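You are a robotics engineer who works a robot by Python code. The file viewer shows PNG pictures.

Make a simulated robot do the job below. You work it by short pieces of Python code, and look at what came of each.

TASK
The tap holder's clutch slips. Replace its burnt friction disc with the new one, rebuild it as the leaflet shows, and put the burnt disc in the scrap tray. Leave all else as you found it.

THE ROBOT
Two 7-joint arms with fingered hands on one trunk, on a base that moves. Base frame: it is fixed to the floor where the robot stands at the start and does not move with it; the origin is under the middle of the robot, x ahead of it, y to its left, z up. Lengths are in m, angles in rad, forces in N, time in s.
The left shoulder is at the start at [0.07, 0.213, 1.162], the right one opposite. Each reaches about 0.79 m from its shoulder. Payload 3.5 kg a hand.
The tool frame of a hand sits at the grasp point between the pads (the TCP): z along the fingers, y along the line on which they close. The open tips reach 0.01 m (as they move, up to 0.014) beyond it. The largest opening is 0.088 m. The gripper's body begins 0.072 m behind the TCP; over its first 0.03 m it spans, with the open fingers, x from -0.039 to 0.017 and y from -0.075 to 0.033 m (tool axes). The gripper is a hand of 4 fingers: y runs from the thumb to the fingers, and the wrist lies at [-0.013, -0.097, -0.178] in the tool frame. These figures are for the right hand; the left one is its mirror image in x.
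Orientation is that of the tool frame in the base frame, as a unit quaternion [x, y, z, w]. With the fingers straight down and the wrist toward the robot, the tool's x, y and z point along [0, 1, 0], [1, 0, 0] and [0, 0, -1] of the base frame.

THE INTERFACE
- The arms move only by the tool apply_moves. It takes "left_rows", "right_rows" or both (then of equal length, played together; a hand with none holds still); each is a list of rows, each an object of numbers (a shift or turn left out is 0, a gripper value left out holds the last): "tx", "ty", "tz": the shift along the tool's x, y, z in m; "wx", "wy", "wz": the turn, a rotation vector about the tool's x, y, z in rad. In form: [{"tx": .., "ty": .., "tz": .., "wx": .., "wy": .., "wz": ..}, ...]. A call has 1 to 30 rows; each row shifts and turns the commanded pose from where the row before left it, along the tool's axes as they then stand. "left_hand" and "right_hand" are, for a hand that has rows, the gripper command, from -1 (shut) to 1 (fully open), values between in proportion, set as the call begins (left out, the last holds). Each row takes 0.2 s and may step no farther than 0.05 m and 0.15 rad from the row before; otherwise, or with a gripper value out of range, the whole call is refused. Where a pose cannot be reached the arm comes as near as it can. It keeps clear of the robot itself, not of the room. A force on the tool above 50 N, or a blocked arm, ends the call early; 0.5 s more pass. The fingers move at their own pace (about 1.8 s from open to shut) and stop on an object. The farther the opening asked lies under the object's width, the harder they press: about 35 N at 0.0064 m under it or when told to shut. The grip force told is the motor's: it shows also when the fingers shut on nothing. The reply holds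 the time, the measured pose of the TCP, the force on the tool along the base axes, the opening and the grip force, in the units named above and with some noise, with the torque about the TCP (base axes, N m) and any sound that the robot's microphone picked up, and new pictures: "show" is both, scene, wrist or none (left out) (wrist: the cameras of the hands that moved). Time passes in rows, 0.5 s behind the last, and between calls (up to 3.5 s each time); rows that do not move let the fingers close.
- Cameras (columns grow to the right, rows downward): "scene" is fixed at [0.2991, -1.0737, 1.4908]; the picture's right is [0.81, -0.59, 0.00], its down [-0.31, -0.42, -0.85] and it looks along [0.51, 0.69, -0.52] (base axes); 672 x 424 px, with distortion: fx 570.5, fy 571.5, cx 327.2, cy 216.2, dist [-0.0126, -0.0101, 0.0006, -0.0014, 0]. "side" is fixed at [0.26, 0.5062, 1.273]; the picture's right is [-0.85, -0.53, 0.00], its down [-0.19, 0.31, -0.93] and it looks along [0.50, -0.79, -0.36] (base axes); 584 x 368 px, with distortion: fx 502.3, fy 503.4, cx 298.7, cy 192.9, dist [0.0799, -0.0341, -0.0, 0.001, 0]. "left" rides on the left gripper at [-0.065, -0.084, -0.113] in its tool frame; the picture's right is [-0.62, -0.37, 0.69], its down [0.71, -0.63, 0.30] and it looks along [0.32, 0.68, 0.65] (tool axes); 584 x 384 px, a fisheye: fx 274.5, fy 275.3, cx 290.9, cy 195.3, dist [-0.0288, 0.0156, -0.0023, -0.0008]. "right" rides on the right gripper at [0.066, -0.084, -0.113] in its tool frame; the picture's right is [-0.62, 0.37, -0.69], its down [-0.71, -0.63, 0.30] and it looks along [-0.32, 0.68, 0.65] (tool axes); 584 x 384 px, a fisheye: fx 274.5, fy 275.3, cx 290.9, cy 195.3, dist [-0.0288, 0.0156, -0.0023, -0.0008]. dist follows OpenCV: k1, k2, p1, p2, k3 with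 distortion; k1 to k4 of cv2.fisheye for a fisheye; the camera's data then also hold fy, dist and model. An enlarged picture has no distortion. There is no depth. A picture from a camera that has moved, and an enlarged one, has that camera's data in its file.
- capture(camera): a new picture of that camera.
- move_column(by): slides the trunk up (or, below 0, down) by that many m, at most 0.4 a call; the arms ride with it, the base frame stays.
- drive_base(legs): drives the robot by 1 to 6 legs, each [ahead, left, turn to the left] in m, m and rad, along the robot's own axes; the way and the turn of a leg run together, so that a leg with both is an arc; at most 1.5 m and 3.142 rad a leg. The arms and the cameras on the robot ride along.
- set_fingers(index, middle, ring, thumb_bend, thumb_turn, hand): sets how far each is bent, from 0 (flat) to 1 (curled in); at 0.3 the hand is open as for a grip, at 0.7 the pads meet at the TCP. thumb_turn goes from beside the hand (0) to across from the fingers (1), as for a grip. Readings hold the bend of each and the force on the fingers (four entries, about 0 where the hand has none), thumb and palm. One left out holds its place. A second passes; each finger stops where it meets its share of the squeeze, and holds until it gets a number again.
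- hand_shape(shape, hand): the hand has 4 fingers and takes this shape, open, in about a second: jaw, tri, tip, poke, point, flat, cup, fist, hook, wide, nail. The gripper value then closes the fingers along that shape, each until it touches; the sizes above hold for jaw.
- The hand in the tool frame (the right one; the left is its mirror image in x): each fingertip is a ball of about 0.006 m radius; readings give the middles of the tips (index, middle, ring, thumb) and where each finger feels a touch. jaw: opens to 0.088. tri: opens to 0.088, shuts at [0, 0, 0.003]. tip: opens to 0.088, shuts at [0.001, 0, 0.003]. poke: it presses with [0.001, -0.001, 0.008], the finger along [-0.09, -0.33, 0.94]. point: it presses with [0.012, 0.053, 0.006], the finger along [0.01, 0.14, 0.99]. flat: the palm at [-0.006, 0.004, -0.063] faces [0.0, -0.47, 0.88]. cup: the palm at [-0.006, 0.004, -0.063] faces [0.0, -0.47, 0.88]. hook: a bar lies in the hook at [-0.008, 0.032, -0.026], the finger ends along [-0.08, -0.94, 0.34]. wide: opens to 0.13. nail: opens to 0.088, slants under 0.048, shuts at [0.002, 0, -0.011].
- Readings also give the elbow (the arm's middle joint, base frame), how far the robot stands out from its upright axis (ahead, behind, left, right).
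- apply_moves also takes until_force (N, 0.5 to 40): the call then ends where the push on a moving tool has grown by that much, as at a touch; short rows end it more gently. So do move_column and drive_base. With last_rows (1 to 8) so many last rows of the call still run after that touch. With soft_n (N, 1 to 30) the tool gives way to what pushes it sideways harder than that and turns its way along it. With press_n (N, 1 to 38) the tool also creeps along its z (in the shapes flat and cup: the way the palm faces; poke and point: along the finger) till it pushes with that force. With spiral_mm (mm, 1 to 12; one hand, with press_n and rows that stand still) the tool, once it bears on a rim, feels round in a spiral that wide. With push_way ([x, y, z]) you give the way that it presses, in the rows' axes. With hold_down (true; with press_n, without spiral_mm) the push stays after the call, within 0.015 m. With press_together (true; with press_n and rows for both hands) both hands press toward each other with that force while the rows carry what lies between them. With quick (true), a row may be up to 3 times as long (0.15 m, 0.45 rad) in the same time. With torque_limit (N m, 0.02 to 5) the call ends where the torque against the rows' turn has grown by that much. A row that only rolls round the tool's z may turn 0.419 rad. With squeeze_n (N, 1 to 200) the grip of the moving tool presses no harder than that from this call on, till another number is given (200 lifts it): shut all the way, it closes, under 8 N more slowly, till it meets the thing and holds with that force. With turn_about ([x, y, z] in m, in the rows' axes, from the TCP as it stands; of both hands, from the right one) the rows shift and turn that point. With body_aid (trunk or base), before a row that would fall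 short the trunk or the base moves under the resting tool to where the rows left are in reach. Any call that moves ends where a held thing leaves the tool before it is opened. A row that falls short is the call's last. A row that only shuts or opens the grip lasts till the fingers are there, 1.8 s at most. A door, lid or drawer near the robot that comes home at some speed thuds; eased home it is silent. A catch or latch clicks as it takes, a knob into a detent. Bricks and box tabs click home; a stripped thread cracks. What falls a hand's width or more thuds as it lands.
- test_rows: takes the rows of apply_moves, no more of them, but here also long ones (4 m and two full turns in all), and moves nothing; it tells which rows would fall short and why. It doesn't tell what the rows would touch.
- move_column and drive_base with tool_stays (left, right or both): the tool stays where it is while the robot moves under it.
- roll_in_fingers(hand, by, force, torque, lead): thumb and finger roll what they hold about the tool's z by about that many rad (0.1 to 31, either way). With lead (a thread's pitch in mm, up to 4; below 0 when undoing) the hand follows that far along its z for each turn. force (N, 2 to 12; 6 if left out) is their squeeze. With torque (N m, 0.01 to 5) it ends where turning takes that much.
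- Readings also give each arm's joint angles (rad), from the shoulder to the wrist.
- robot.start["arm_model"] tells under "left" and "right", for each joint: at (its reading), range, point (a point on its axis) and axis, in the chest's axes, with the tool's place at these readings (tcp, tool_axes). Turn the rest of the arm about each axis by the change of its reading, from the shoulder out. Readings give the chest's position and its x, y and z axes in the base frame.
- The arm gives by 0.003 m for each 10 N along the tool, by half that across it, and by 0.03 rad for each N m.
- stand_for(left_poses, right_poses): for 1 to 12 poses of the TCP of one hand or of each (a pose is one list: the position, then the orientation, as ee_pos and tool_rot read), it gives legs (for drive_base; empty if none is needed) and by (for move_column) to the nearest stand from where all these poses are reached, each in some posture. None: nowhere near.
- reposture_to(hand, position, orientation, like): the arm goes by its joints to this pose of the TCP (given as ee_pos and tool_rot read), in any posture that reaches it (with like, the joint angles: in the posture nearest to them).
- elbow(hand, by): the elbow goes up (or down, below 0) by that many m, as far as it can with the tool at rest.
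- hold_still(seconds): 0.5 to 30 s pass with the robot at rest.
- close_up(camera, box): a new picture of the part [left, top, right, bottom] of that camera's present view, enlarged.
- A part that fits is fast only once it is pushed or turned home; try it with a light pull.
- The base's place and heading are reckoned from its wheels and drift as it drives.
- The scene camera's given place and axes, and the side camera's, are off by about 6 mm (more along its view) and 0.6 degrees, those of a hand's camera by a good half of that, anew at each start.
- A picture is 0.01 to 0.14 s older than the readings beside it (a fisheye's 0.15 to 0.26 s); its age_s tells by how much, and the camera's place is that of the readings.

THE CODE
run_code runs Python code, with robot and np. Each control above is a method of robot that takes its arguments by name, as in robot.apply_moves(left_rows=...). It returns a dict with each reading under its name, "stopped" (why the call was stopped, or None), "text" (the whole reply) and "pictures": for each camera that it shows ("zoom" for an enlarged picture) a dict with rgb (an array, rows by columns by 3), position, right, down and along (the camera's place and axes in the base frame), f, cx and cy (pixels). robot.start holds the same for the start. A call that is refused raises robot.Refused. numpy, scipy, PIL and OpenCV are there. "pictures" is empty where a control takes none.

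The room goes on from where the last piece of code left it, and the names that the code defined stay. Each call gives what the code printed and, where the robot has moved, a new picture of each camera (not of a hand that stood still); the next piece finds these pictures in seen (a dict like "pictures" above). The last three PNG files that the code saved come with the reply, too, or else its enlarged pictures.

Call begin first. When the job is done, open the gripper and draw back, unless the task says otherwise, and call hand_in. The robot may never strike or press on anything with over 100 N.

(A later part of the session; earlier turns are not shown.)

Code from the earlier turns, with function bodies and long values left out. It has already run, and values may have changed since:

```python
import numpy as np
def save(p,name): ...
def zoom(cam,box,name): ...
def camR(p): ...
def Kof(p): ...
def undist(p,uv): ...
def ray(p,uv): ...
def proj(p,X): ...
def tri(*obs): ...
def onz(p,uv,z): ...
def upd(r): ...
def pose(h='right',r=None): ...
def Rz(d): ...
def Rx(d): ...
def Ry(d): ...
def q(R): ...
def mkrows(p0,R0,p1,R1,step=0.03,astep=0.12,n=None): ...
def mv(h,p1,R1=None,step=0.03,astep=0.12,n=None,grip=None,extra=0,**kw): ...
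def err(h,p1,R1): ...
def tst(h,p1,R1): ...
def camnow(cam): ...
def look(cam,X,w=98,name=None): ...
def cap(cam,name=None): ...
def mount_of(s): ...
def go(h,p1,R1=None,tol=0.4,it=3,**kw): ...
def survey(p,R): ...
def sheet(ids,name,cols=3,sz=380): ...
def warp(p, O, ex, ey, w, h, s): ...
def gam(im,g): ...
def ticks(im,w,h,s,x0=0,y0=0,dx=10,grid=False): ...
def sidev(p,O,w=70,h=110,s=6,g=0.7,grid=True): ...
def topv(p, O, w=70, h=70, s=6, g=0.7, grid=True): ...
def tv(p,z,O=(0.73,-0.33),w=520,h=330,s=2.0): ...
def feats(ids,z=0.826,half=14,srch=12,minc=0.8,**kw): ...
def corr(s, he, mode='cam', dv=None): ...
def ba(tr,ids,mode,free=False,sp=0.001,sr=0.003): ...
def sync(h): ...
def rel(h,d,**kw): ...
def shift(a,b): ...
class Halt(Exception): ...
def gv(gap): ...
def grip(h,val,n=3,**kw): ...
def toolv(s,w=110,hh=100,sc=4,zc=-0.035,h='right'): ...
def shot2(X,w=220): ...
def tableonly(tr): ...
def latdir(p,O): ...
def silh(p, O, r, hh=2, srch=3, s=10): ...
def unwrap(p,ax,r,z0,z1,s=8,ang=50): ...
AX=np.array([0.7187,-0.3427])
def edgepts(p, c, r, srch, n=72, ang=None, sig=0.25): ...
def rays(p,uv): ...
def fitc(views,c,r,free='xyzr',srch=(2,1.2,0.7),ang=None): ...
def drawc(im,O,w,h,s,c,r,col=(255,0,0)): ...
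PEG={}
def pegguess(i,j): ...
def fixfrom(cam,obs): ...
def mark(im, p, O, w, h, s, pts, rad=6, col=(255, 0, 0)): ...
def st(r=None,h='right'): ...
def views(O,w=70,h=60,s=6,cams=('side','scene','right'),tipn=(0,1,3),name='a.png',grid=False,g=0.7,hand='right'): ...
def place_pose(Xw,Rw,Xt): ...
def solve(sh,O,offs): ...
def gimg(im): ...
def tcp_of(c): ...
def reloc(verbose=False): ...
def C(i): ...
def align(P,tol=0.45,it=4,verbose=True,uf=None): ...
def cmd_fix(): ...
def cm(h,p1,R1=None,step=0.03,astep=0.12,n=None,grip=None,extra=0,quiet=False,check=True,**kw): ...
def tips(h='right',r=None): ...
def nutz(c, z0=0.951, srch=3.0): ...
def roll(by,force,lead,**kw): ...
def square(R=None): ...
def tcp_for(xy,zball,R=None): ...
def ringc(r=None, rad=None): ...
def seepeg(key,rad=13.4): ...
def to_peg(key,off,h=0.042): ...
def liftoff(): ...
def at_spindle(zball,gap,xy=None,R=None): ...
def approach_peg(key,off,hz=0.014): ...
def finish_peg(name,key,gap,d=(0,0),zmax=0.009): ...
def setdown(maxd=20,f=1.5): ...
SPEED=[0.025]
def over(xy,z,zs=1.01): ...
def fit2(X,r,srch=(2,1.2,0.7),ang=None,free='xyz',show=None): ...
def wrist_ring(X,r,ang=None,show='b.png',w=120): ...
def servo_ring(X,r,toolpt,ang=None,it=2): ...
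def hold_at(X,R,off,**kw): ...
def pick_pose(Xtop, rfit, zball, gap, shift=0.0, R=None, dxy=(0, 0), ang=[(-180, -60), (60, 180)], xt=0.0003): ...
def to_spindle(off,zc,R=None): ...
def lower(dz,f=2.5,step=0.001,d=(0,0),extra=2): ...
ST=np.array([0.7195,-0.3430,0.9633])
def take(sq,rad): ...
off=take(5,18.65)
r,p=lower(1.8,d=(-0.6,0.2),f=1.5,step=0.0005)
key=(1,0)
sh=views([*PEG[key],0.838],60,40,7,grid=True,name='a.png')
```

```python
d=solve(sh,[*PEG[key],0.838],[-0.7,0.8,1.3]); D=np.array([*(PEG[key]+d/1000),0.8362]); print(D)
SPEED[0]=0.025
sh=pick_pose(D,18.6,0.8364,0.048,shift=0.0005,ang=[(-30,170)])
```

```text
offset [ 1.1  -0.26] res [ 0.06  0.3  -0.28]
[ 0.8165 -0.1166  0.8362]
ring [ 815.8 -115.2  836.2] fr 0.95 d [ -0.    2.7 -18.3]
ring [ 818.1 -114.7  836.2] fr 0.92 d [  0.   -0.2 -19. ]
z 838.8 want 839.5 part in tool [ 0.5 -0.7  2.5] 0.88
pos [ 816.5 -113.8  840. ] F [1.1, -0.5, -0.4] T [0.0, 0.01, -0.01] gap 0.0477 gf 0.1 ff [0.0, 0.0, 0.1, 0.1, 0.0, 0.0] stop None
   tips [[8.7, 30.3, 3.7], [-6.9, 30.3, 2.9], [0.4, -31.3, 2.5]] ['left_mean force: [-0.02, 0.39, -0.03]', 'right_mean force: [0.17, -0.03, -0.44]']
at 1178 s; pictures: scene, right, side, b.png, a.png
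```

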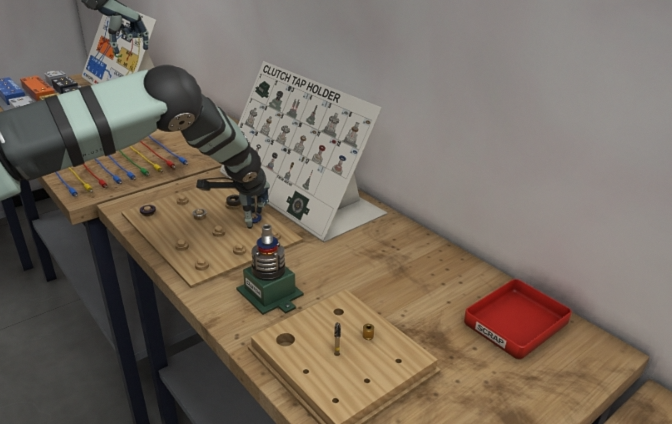

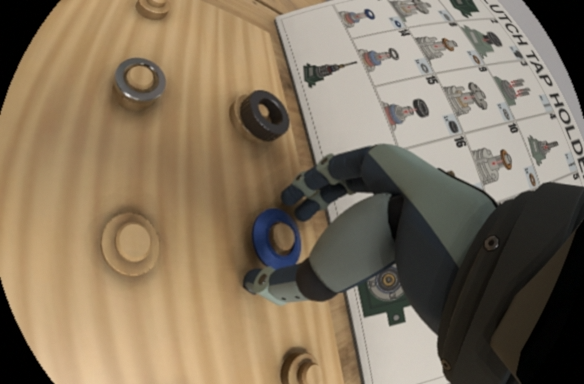

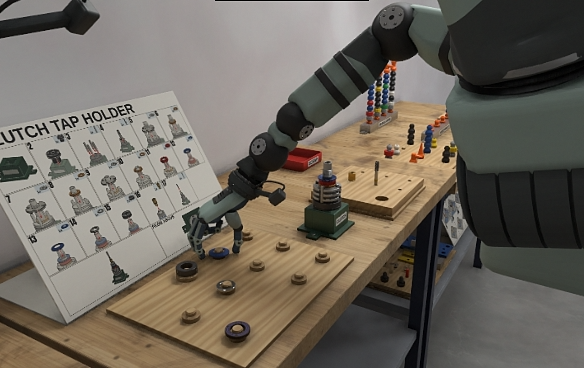

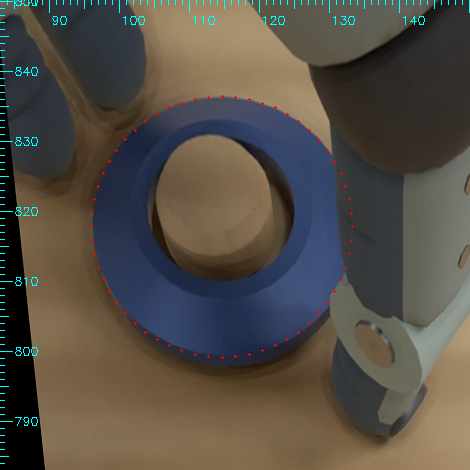

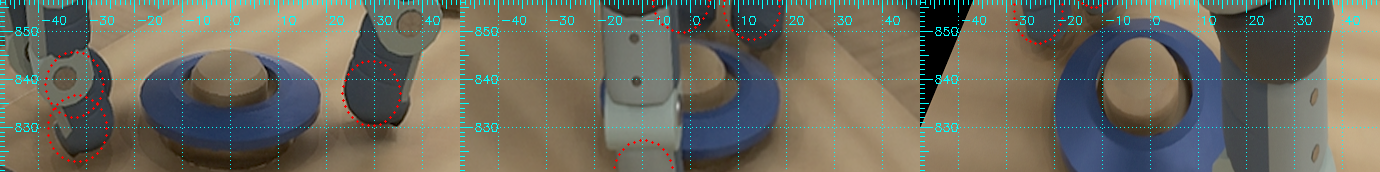

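```python
off=take(5,18.65); print(off)
sh=views([*D[:2],0.852],80,36,5.5,grid=True,name='b.png')
```

```text
pos [ 816.5 -113.7  840.1] F [0.2, -0.6, -0.6] T [0.02, -0.03, 0.0] gap 0.0298 gf 5.1 ff [2.3, 2.3, 0.1, 0.1, 4.6, 0.0] stop None
   tips [[7.7, 20.9, 4.1], [-7.5, 21.5, 2.8], [-0.1, -22.7, 2.7]] ['left_mean force: [0.06, 0.17, -0.03]', 'right_mean force: [0.35, 0.08, 0.11]', 'right_touch: [[0.0067, 0.0169, 0.004], [-0.006, 0.0175, 0.0022], -, [0.0012, -0.0186, 0.0028]]']
pos [ 817.1 -114.1  854.4] F [0.1, 0.8, 0.1] T [0.01, 0.0, -0.01] gap 0.0298 gf 4.8 ff [2.3, 2.3, 0.0, 0.1, 4.6, 0.1] stop None
   tips [[7.7, 20.9, 4.1], [-7.5, 21.5, 2.8], [-0.1, -22.7, 2.7]] ['right_touch: [[0.0069, 0.0168, 0.0038], [-0.0062, 0.0162, 0.0033], -, [0.001, -0.0187, 0.0026]]']
touch [[7.3, 16.9, 4.3], [-6.1, 16.9, 3.0], [1.1, -19.4, 3.1]] centre 0.9 -0.6 res [0.1 0.1 0.1]
[ 0.0009 -0.0006  0.0035]
at 1184 s; pictures: scene, right, side, b.png
```

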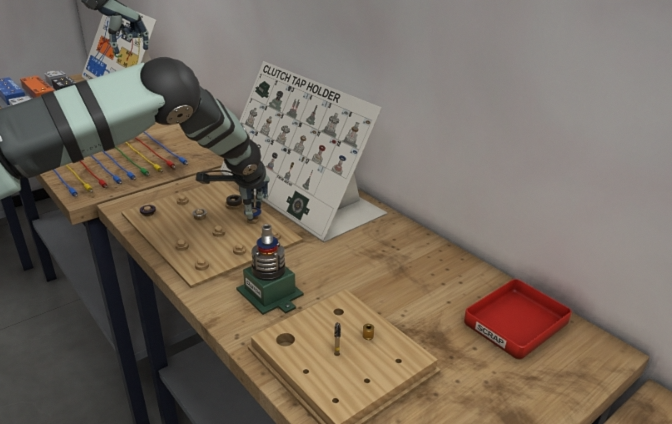

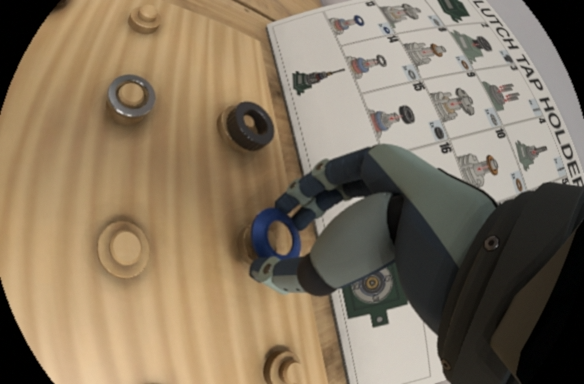

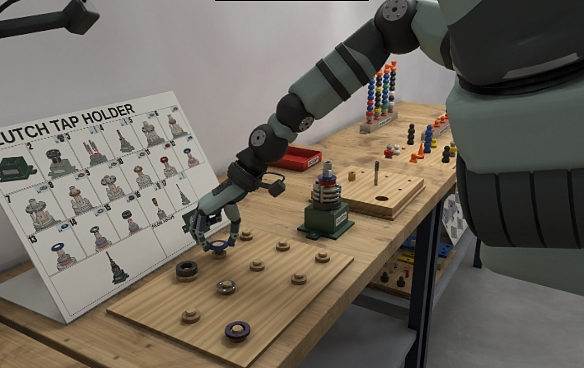

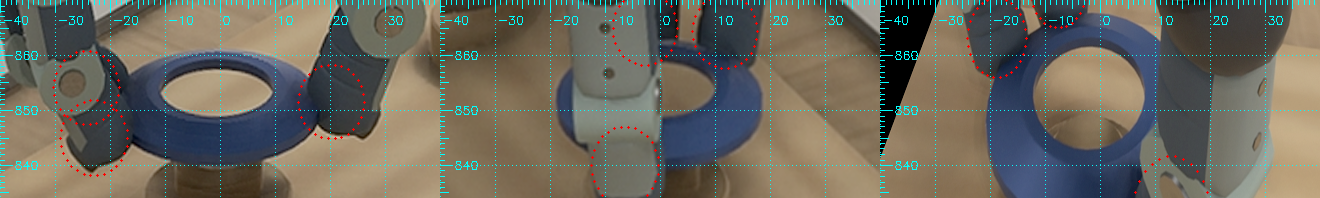

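```python
SPEED[0]=0.016
to_spindle(off,0.970)
sh=views([*ST[:2],0.970],70,44,6.5,grid=True); st()
```

```text
aligned [ 720.8 -343.2  973.6] err [-0.2 -0.  -0.1] n 74 it 1
pos [ 721.  -341.7  974.3] F [-0.7, 0.1, -0.4] T [-0.01, 0.02, -0.01] gap 0.0309 gf 4.5 ff [2.8, 2.0, 0.1, 0.0, 4.6, 0.0] stop None
   tips [[7.5, 19.6, 3.8], [-7.8, 20.7, 4.7], [-0.9, -24.2, 2.0]] ['left_mean force: [-0.18, -0.17, 0.26]', 'right_mean force: [-0.11, 0.26, -0.3]', 'right_touch: [[0.0072, 0.0167, 0.0029], [-0.0049, 0.0178, 0.0042], -, [0.0008, -0.0189, 0.0015]]']
at 1197 s; pictures: scene, right, side, a.png
```

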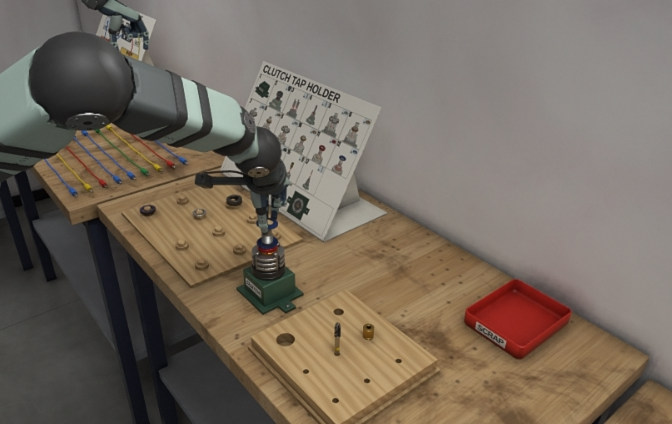

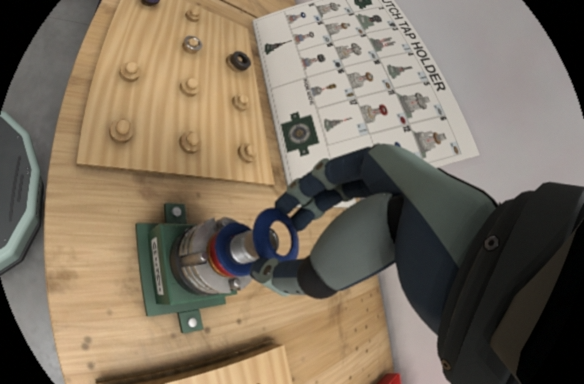

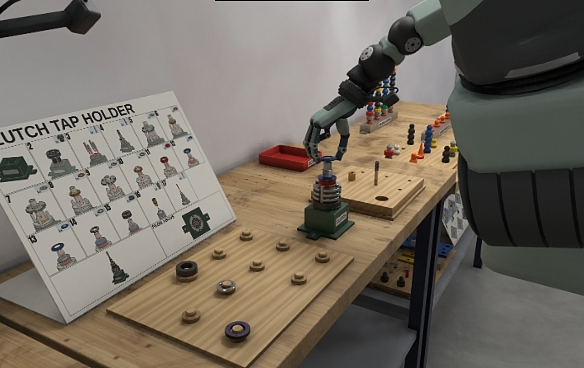

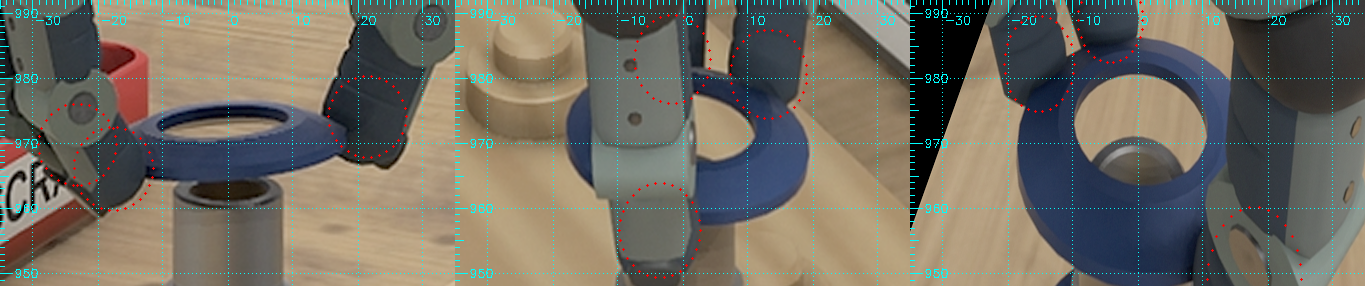

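```python
d=solve(sh,[*ST[:2],0.970],[-0.8,0.6,0.3])
rel('right',[-d[0],-d[1],0],n=1,extra=1)
r,p=lower(15,f=2,d=(-0.2,0.0))
if not r['stopped']:
    r,p=lower(10,d=(-0.4,0.1),f=1.6)
if not r['stopped']:
    r,p=lower((p[2]-0.9385)*1000,d=(-0.4,0.1),f=1.6,step=0.0008)
sh=views([*AX,p[2]-0.004],70,44,6.5,grid=True)
```

```text
offset [ 0.82 -0.02] res [ 0.09  0.12 -0.11]
lower 15 -> [ 720.2 -342.7  959.3] F [-0.1, -0.33, -0.6] stop None touch [[0.0073, 0.0164, 0.0033], [-0.0056, 0.0162, 0.0029], None, [0.0012, -0.019, 0.002]]
lower 10 -> [ 720.4 -343.3  949.9] F [0.07, 0.21, 0.01] stop None touch [[0.0065, 0.0162, 0.0033], [-0.0059, 0.0165, 0.0028], None, [0.001, -0.0188, 0.0017]]
lower 11.353109041441488 -> [ 720.4 -342.7  938.6] F [-0.26, -0.23, -0.04] stop None touch [[0.007, 0.0156, 0.0034], [-0.006, 0.0162, 0.0027], None, [0.0008, -0.0184, 0.0021]]
at 1208 s; pictures: scene, right, side, a.png
```

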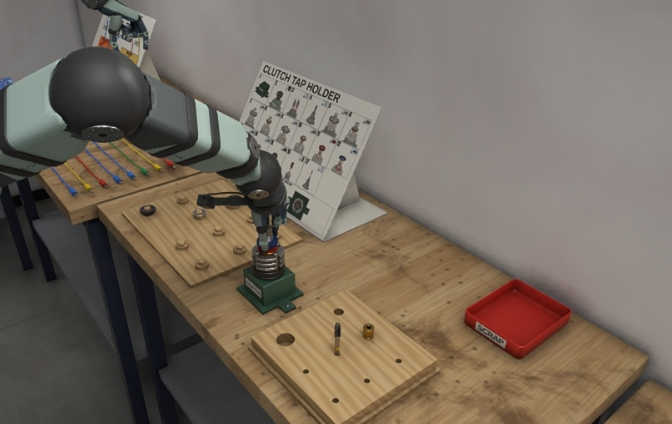

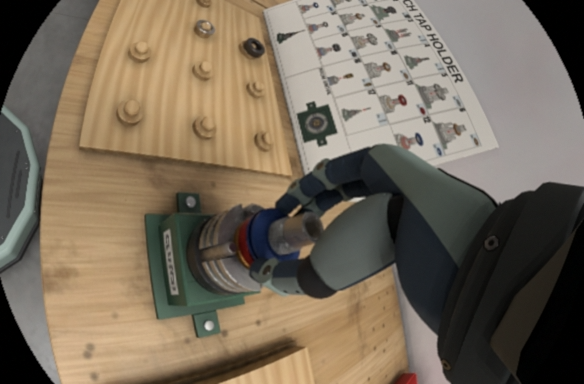

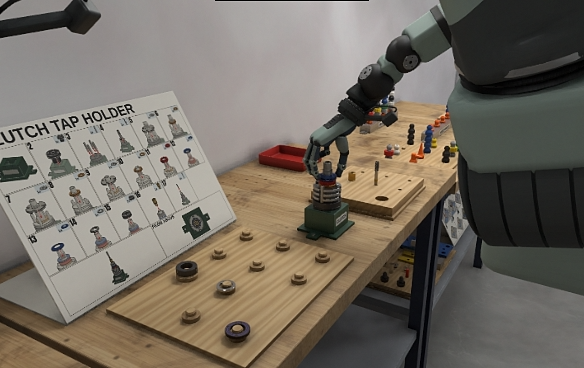

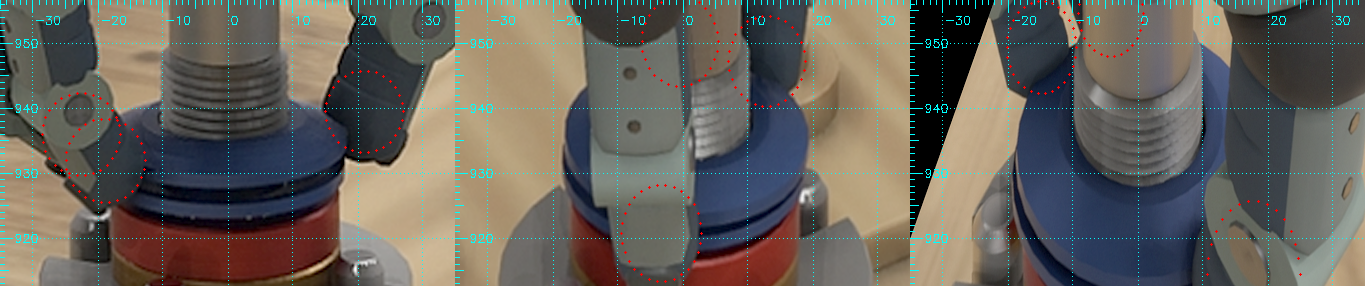

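```python
r,p=lower(2.2,d=(-0.2,0.0),f=1.5,step=0.0005)
grip('right',gv(0.048),n=5); st()
rel('right',[0,0,15],step=0.003,until_force=3); rel('right',[0,0,45],step=0.008,extra=3); print(cmd_fix())
sh=views([*AX,0.930],60,40,8,grid=True,name='c.png',cams=('side','scene'))
key=(0,1); print(PEG[key])
sh=views([*PEG[key],0.838],60,40,7,grid=True,name='a.png')
```

```text
lower 2.2 -> [ 720.5 -342.8  936.5] F [0.16, -0.18, 0.32] stop None touch [[0.0063, 0.0159, 0.0027], [-0.006, 0.0157, 0.0033], None, [0.0008, -0.0187, 0.0031]]
pos [ 719.2 -342.2  936.1] F [-1.1, 0.6, 0.8] T [0.0, -0.01, 0.01] gap 0.0471 gf 0.2 ff [0.1, 0.0, 0.0, 0.0, 0.1, 0.0] stop None
   tips [[8.1, 30.1, 3.1], [-6.4, 30.3, 3.0], [0.1, -31.2, 1.8]] ['left_mean force: [0.06, 0.08, 0.02]', 'right_mean force: [0.28, 0.01, 0.23]']
[ 0.7206 -0.343   0.995 ]
[ 0.7288 -0.034 ]
at 1215 s; pictures: scene, right, side, c.png, a.png
```

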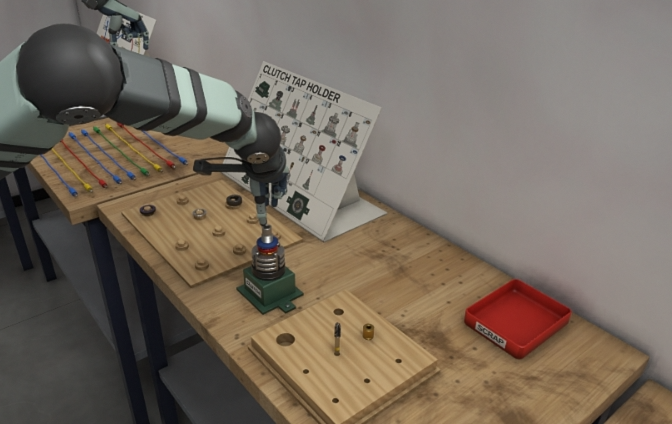

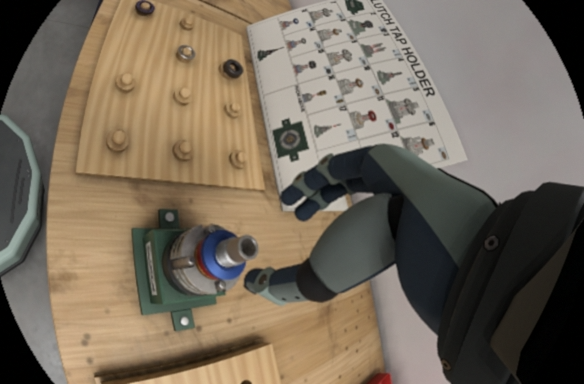

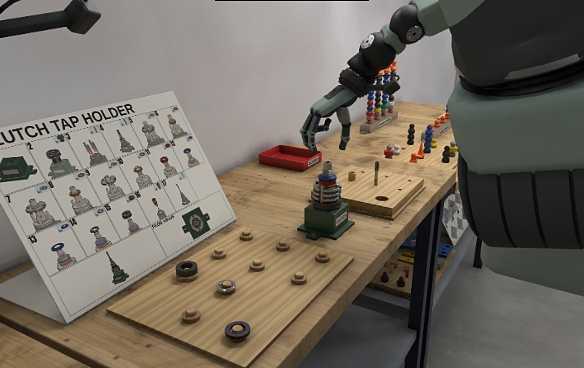

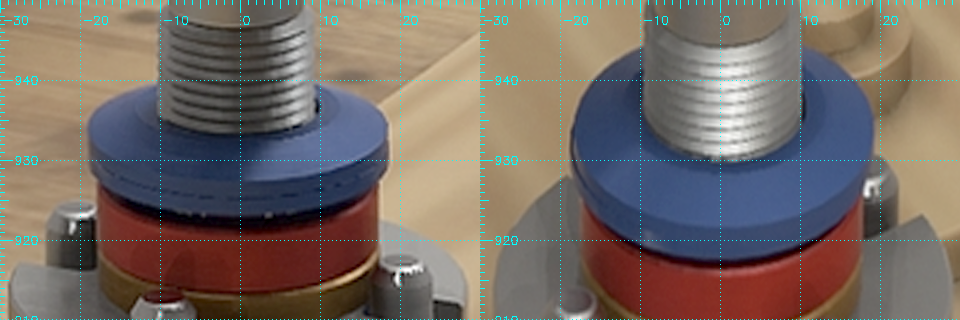

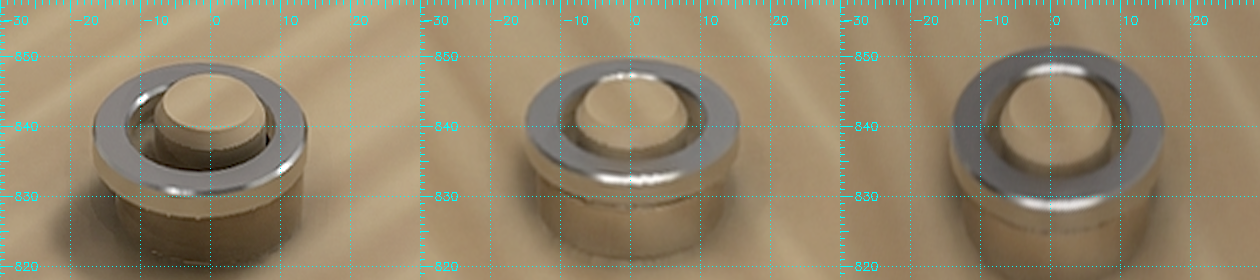

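```python
d=solve(sh,[*PEG[key],0.838],[-1.4,0.3,0.9]); D=np.array([*(PEG[key]+d/1000),0.8395]); print(D)
SPEED[0]=0.025
sh=pick_pose(D,15.3,0.8383,0.043,shift=0.0005,ang=[(-30,130)])
```

```text
offset [1.02 0.98] res [-0.01  0.26 -0.27]
[ 0.7298 -0.033   0.8395]
ring [731.6 -29.7 839.5] fr 0.84 d [  2.7   3.  -17.1]
ring [729.1 -31.  839.5] fr 0.81 d [ -2.3  -1.1 -17.4]
z 840.6 want 841.4 part in tool [-0.3  0.1  1.1] 0.92
pos [729.1 -29.3 840.7] F [0.2, -0.5, 0.0] T [0.02, 0.03, 0.02] gap 0.043 gf 0.0 ff [0.0, 0.0, 0.1, 0.0, 0.0, 0.0] stop None
   tips [[7.3, 28.8, 2.8], [-7.0, 28.1, 3.2], [0.2, -28.2, 1.7]] ['left_mean force: [0.29, 0.04, 0.04]', 'right_mean force: [0.0, 0.04, 0.01]']
at 1228 s; pictures: scene, right, side, b.png, a.png
```

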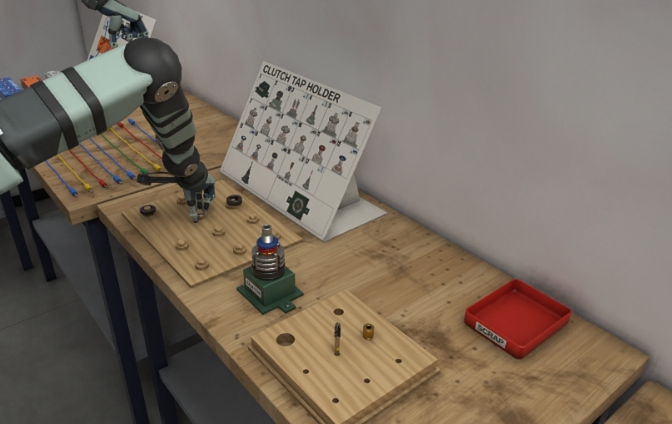

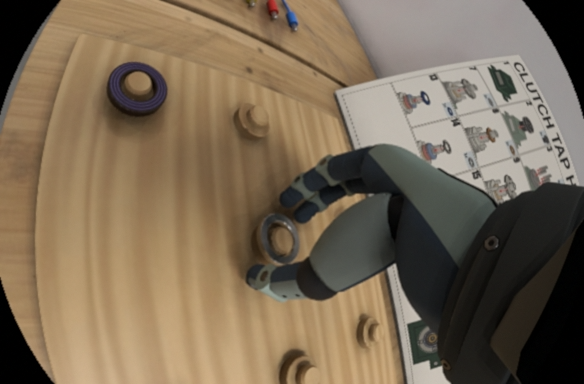

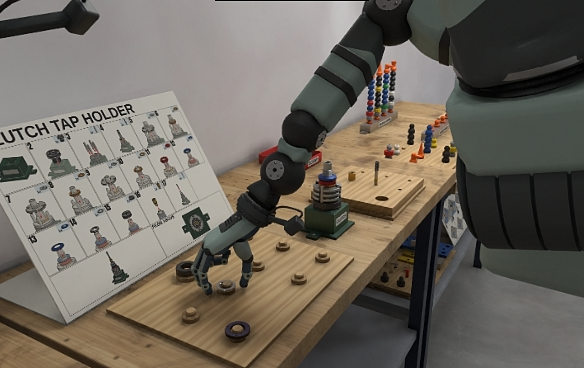

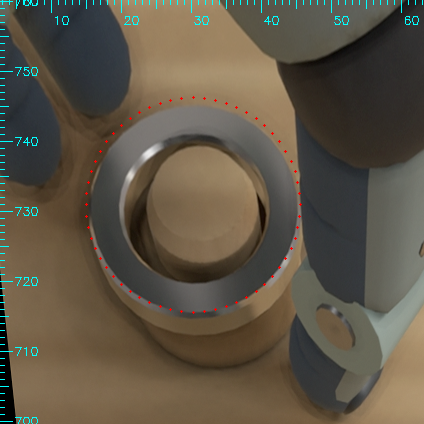

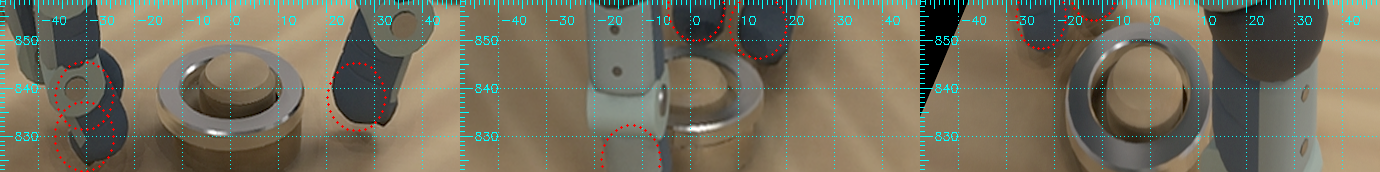

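```python
off=take(6,15.5); print(off)
sh=views([*D[:2],0.854],80,36,5.5,grid=True,name='b.png')
SPEED[0]=0.018
to_spindle(off,0.971)
sh=views([*ST[:2],0.970],70,44,6.5,grid=True); st()
```

```text
pos [729.1 -29.4 840.7] F [0.3, 0.4, -0.2] T [0.02, -0.01, 0.0] gap 0.0238 gf 6.3 ff [3.0, 3.1, 0.0, 0.0, 6.0, 0.0] stop None
   tips [[8.0, 17.2, 3.9], [-7.1, 17.5, 3.4], [0.6, -19.7, 2.1]] ['left_mean force: [0.02, -0.02, 0.03]', 'right_mean force: [0.03, 0.0, -0.09]', 'right_touch: [[0.0071, 0.0131, 0.0035], [-0.0049, 0.0132, 0.0033], -, [0.0014, -0.0157, 0.0018]]']
pos [730.3 -29.4 857.1] F [0.3, 0.1, 0.1] T [-0.04, 0.01, 0.03] gap 0.0238 gf 5.9 ff [2.9, 3.2, 0.1, 0.1, 6.0, 0.0] stop None
   tips [[8.0, 17.2, 3.9], [-7.1, 17.5, 3.4], [0.6, -19.7, 2.1]] ['right_touch: [[0.0076, 0.013, 0.0029], [-0.0059, 0.0135, 0.0033], -, [0.0016, -0.0167, 0.0015]]']
touch [[7.0, 12.8, 3.0], [-4.8, 12.5, 3.3], [1.5, -16.0, 2.6]] centre 1.3 -1.2 res [-0.4 -0.4 -0.7]
[ 0.0013 -0.0012  0.003 ]
aligned [ 721.4 -343.4  973.8] err [-0.1  0.3  0.2] n 74 it 3
pos [ 721.5 -342.8  973.7] F [-0.1, -0.3, 0.7] T [-0.02, 0.0, -0.03] gap 0.0223 gf 6.2 ff [3.1, 2.9, 0.0, 0.0, 5.8, 0.1] stop None
   tips [[8.0, 17.2, 2.9], [-7.0, 17.5, 3.5], [0.0, -20.0, 2.7]] ['left_mean force: [-0.26, 0.2, 0.28]', 'right_mean force: [0.02, 0.22, -0.21]', 'right_touch: [[0.0079, 0.0125, 0.0023], [-0.0053, 0.0123, 0.0038], -, [0.0008, -0.0156, 0.0025]]']
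at 1250 s; pictures: scene, right, side, b.png, a.png
```

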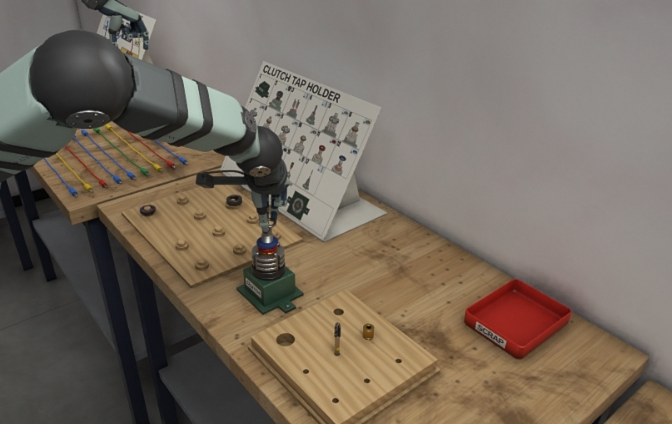

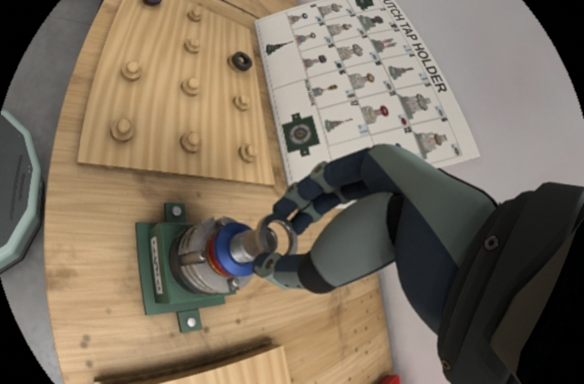

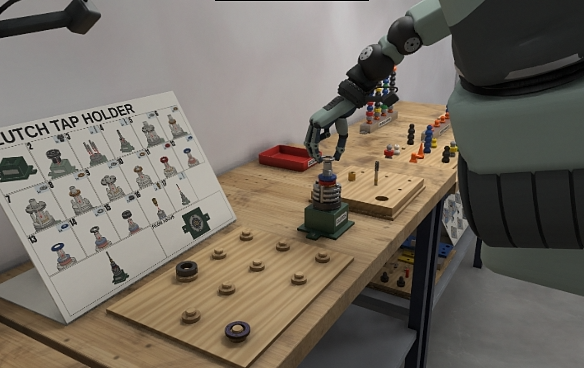

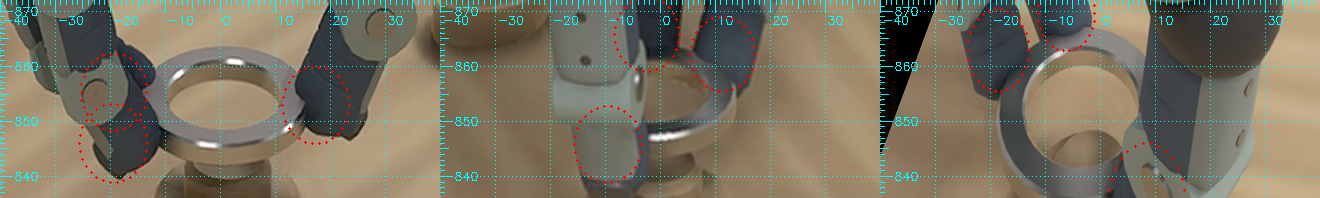

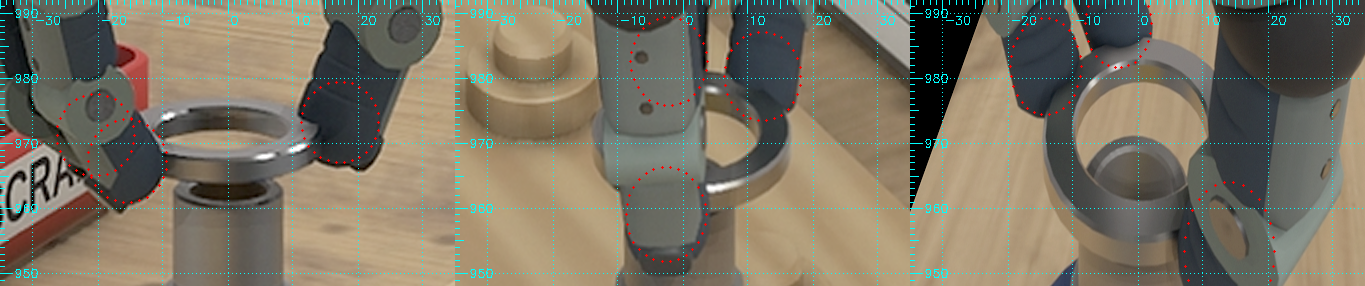

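```python
d=solve(sh,[*ST[:2],0.970],[-0.5,1.2,0.8])
rel('right',[-d[0],-d[1],0],n=1,extra=2)
r,p=lower(15,f=2,d=(-0.2,0.0))
if not r['stopped']:
    r,p=lower((p[2]-0.9425)*1000,d=(-0.6,0.1),f=1.6,step=0.0008)
sh=views([*AX,p[2]-0.004],70,44,6.5,grid=True)
```

```text
offset [ 0.96 -0.65] res [-0.03 -0.04  0.04]
lower 15 -> [ 720.5 -342.8  959.9] F [0.0, -0.16, -0.04] stop None touch [[0.0073, 0.013, 0.0029], [-0.0049, 0.0134, 0.0043], None, [-0.0007, -0.0157, 0.0013]]
lower 17.428304441033827 -> [ 721.2 -343.1  944.3] F [-0.18, 0.29, 0.26] stop force touch [[0.0067, 0.0131, 0.0029], [-0.0057, 0.0134, 0.0045], None, [0.0011, -0.0163, 0.0024]]
at 1261 s; pictures: scene, right, side, a.png
```

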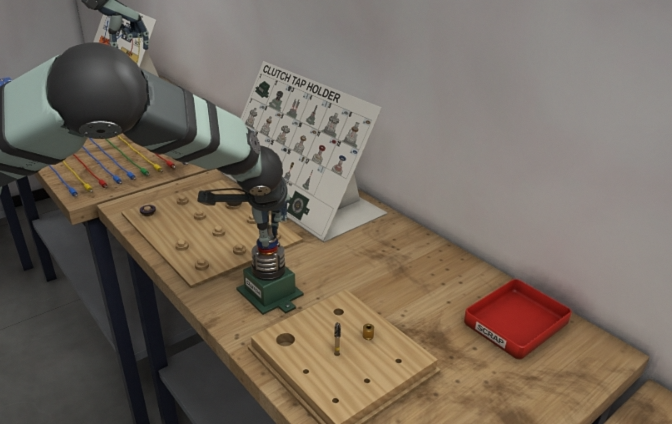

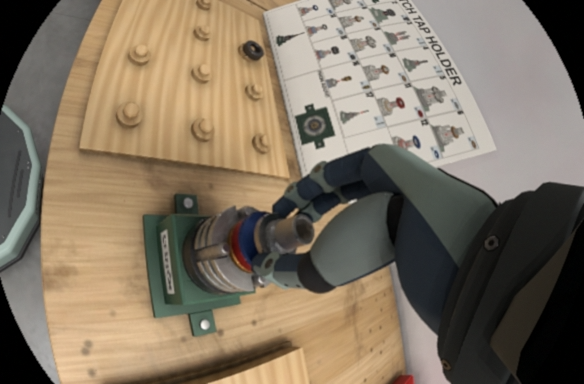

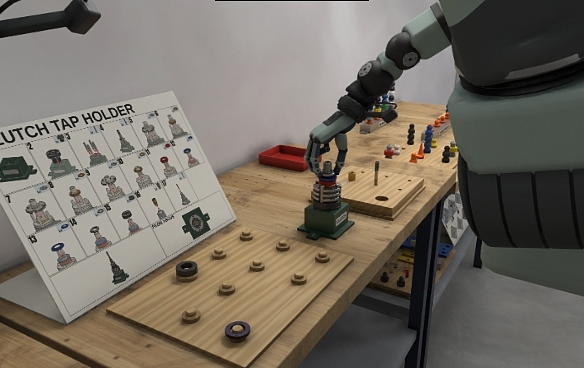

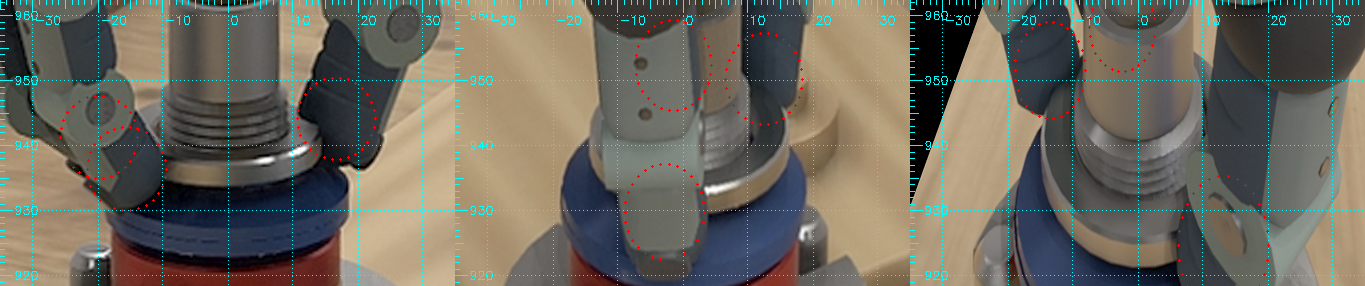

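```python
r,p=lower(2.4,d=(-0.6,0.2),f=2.2,step=0.0005)
grip('right',gv(0.043),n=5); st()
rel('right',[0,0,15],step=0.003,until_force=3); rel('right',[0,0,40],step=0.008,extra=3); print(cmd_fix())
sh=views([*AX,0.938],60,50,8,grid=True,name='c.png',cams=('side','scene'))
key=(1,1); print(PEG[key])
sh=views([*PEG[key],0.843],60,44,7,grid=True,name='a.png')
```

```text
lower 2.4 -> [ 720.7 -342.7  944.3] F [0.13, 0.17, 0.23] stop force touch [[0.0072, 0.0136, 0.0023], [-0.0047, 0.013, 0.005], None, [0.0006, -0.0158, 0.0032]]
pos [ 720.2 -341.8  944.7] F [1.2, 0.2, 0.2] T [0.01, -0.03, 0.03] gap 0.0425 gf 0.0 ff [0.0, 0.0, 0.0, 0.1, 0.0, 0.0] stop None
   tips [[6.3, 27.0, 3.6], [-7.2, 27.9, 4.3], [-0.8, -29.1, 2.2]] ['left_mean force: [-0.05, 0.04, 0.18]', 'right_mean force: [0.2, 0.02, 0.24]']
[ 0.7203 -0.3425  0.9988]
[ 0.8129 -0.0314]
at 1268 s; pictures: scene, right, side, c.png, a.png
```

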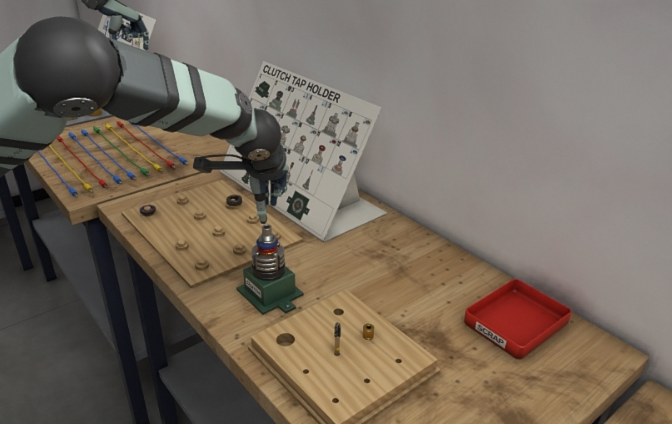

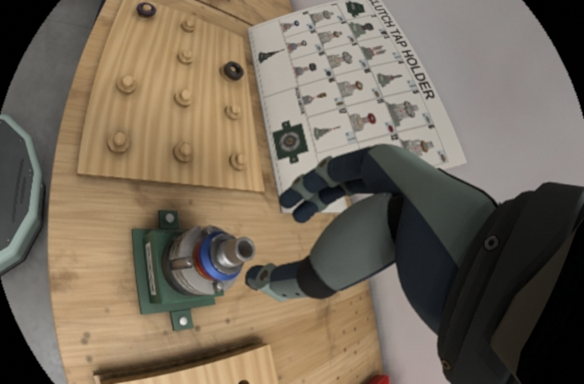

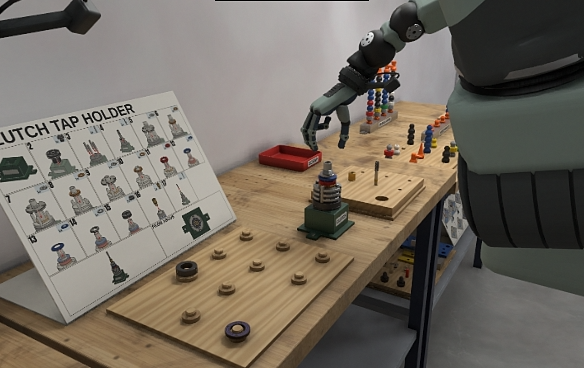

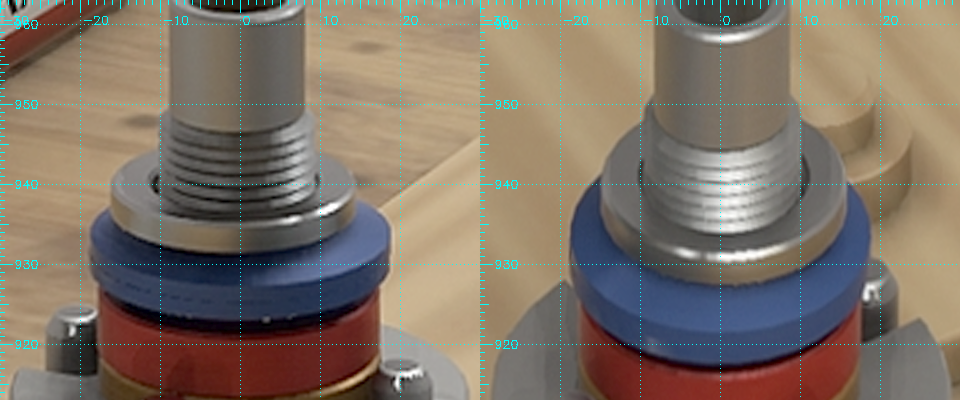

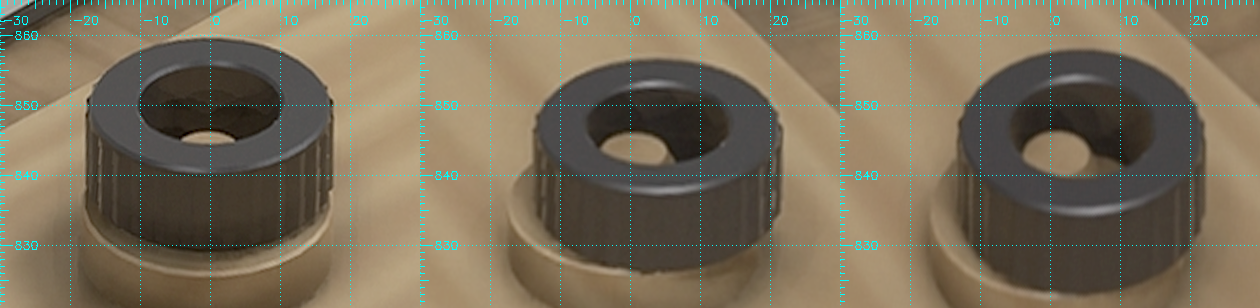

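```python
d=solve(sh,[*PEG[key],0.843],[0,3.9,4.4]); D=np.array([*(PEG[key]+d/1000),0.848]); print(D)
SPEED[0]=0.025
sh=pick_pose(D,10.3,0.843,0.047,shift=0.0005,xt=0.0006)
```

```text
offset [ 3.11 -2.98] res [ 0.02  0.2  -0.2 ]
[ 0.816  -0.0344  0.848 ]
ring [815.5 -31.7 848. ] fr 0.87 d [  1.2   1.3 -10.7]
ring [816.1 -33.6 848. ] fr 0.83 d [  0.7   0.1 -11.4]
z 847.0 want 846.1 part in tool [ 0.2 -0.8 -1. ] 0.88
pos [817.6 -30.4 847.5] F [-0.3, -0.9, -0.2] T [0.02, 0.03, 0.02] gap 0.0469 gf 0.0 ff [0.0, 0.0, 0.0, 0.1, 0.0, 0.1] stop None
   tips [[7.4, 29.0, 4.4], [-6.5, 30.8, 4.5], [0.0, -30.4, 2.6]] ['left_mean force: [0.15, -0.38, 0.22]', 'right_mean force: [-0.24, 0.14, -0.12]']
at 1281 s; pictures: scene, right, side, b.png, a.png
```

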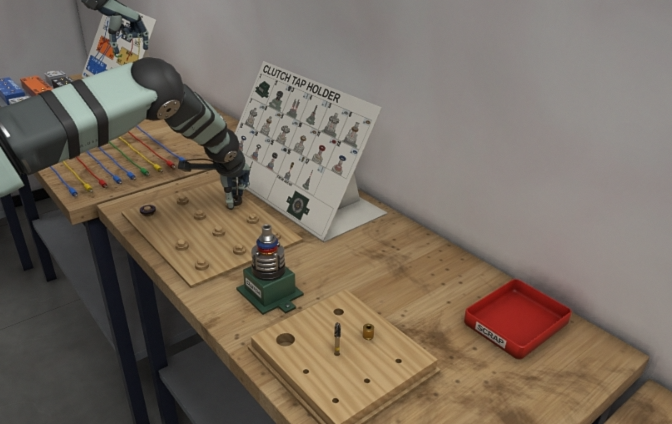

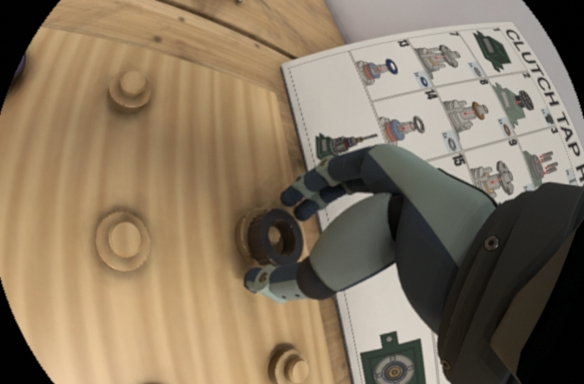

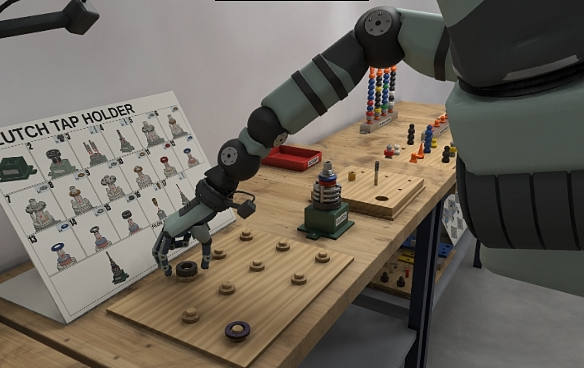

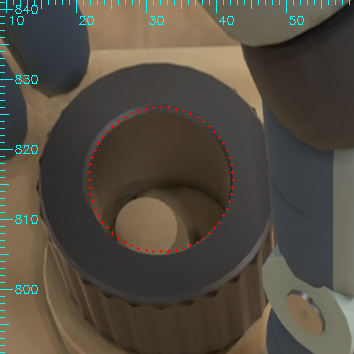

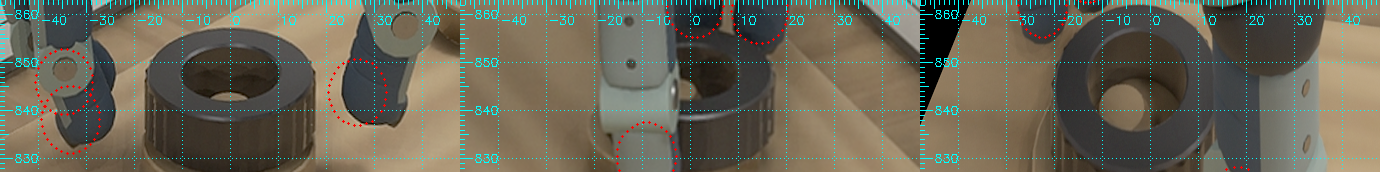

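```python
rel('right',[0,0,-0.7],n=1,extra=2)
off=take(7,17.5); print(off)
sh=views([*D[:2],0.858],80,40,5.5,grid=True,name='b.png')
SPEED[0]=0.018
to_spindle(off,0.975)
sh=views([*ST[:2],0.972],70,44,6.5,grid=True); st()
```

```text
pos [816.8 -31.7 845.2] F [-0.4, -0.5, 1.0] T [0.01, -0.01, 0.03] gap 0.0264 gf 6.9 ff [2.8, 3.9, 0.0, 0.0, 6.8, 0.0] stop None
   tips [[6.9, 18.3, 3.7], [-7.1, 19.2, 2.8], [0.3, -22.0, 3.4]] ['left_mean force: [-0.06, 0.01, 0.02]', 'right_mean force: [0.0, 0.17, 0.01]', 'right_touch: [[0.0049, 0.0151, 0.0039], [-0.0075, 0.0148, 0.0033], -, [0.0003, -0.0182, 0.0032]]']
pos [816.6 -32.6 861.6] F [0.4, 0.8, -0.5] T [0.01, 0.02, -0.01] gap 0.0264 gf 6.8 ff [2.8, 3.7, 0.0, 0.0, 6.8, 0.0] stop None
   tips [[6.9, 18.3, 3.7], [-7.1, 19.2, 2.8], [0.3, -22.0, 3.4]] ['right_touch: [[0.0048, 0.0148, 0.004], [-0.0072, 0.0153, 0.0033], -, [0.0, -0.0188, 0.0035]]']
touch [[5.2, 14.9, 4.1], [-6.9, 15.1, 3.1], [0.1, -17.8, 3.1]] centre -0.4 -1.0 res [-0.2 -0.5 -0.6]
[-0.0004 -0.001   0.0034]
aligned [ 719.9 -341.9  978.2] err [-0.  -0.1  0.2] n 72 it 1
pos [ 720.5 -339.6  978.6] F [0.6, -1.0, -0.7] T [-0.03, 0.0, -0.01] gap 0.0283 gf 7.2 ff [3.4, 3.5, 0.0, 0.1, 6.6, 0.0] stop None
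   tips [[6.4, 18.5, 3.5], [-7.0, 18.3, 3.6], [-0.7, -23.8, 1.6]] ['left_mean force: [0.21, 0.26, -0.06]', 'right_mean force: [-0.02, -0.08, -0.41]', 'right_touch: [[0.0059, 0.0155, 0.0026], [-0.0073, 0.0138, 0.0044], -, [-0.0003, -0.0186, 0.0015]]']
at 1301 s; pictures: scene, right, side, b.png, a.png
```

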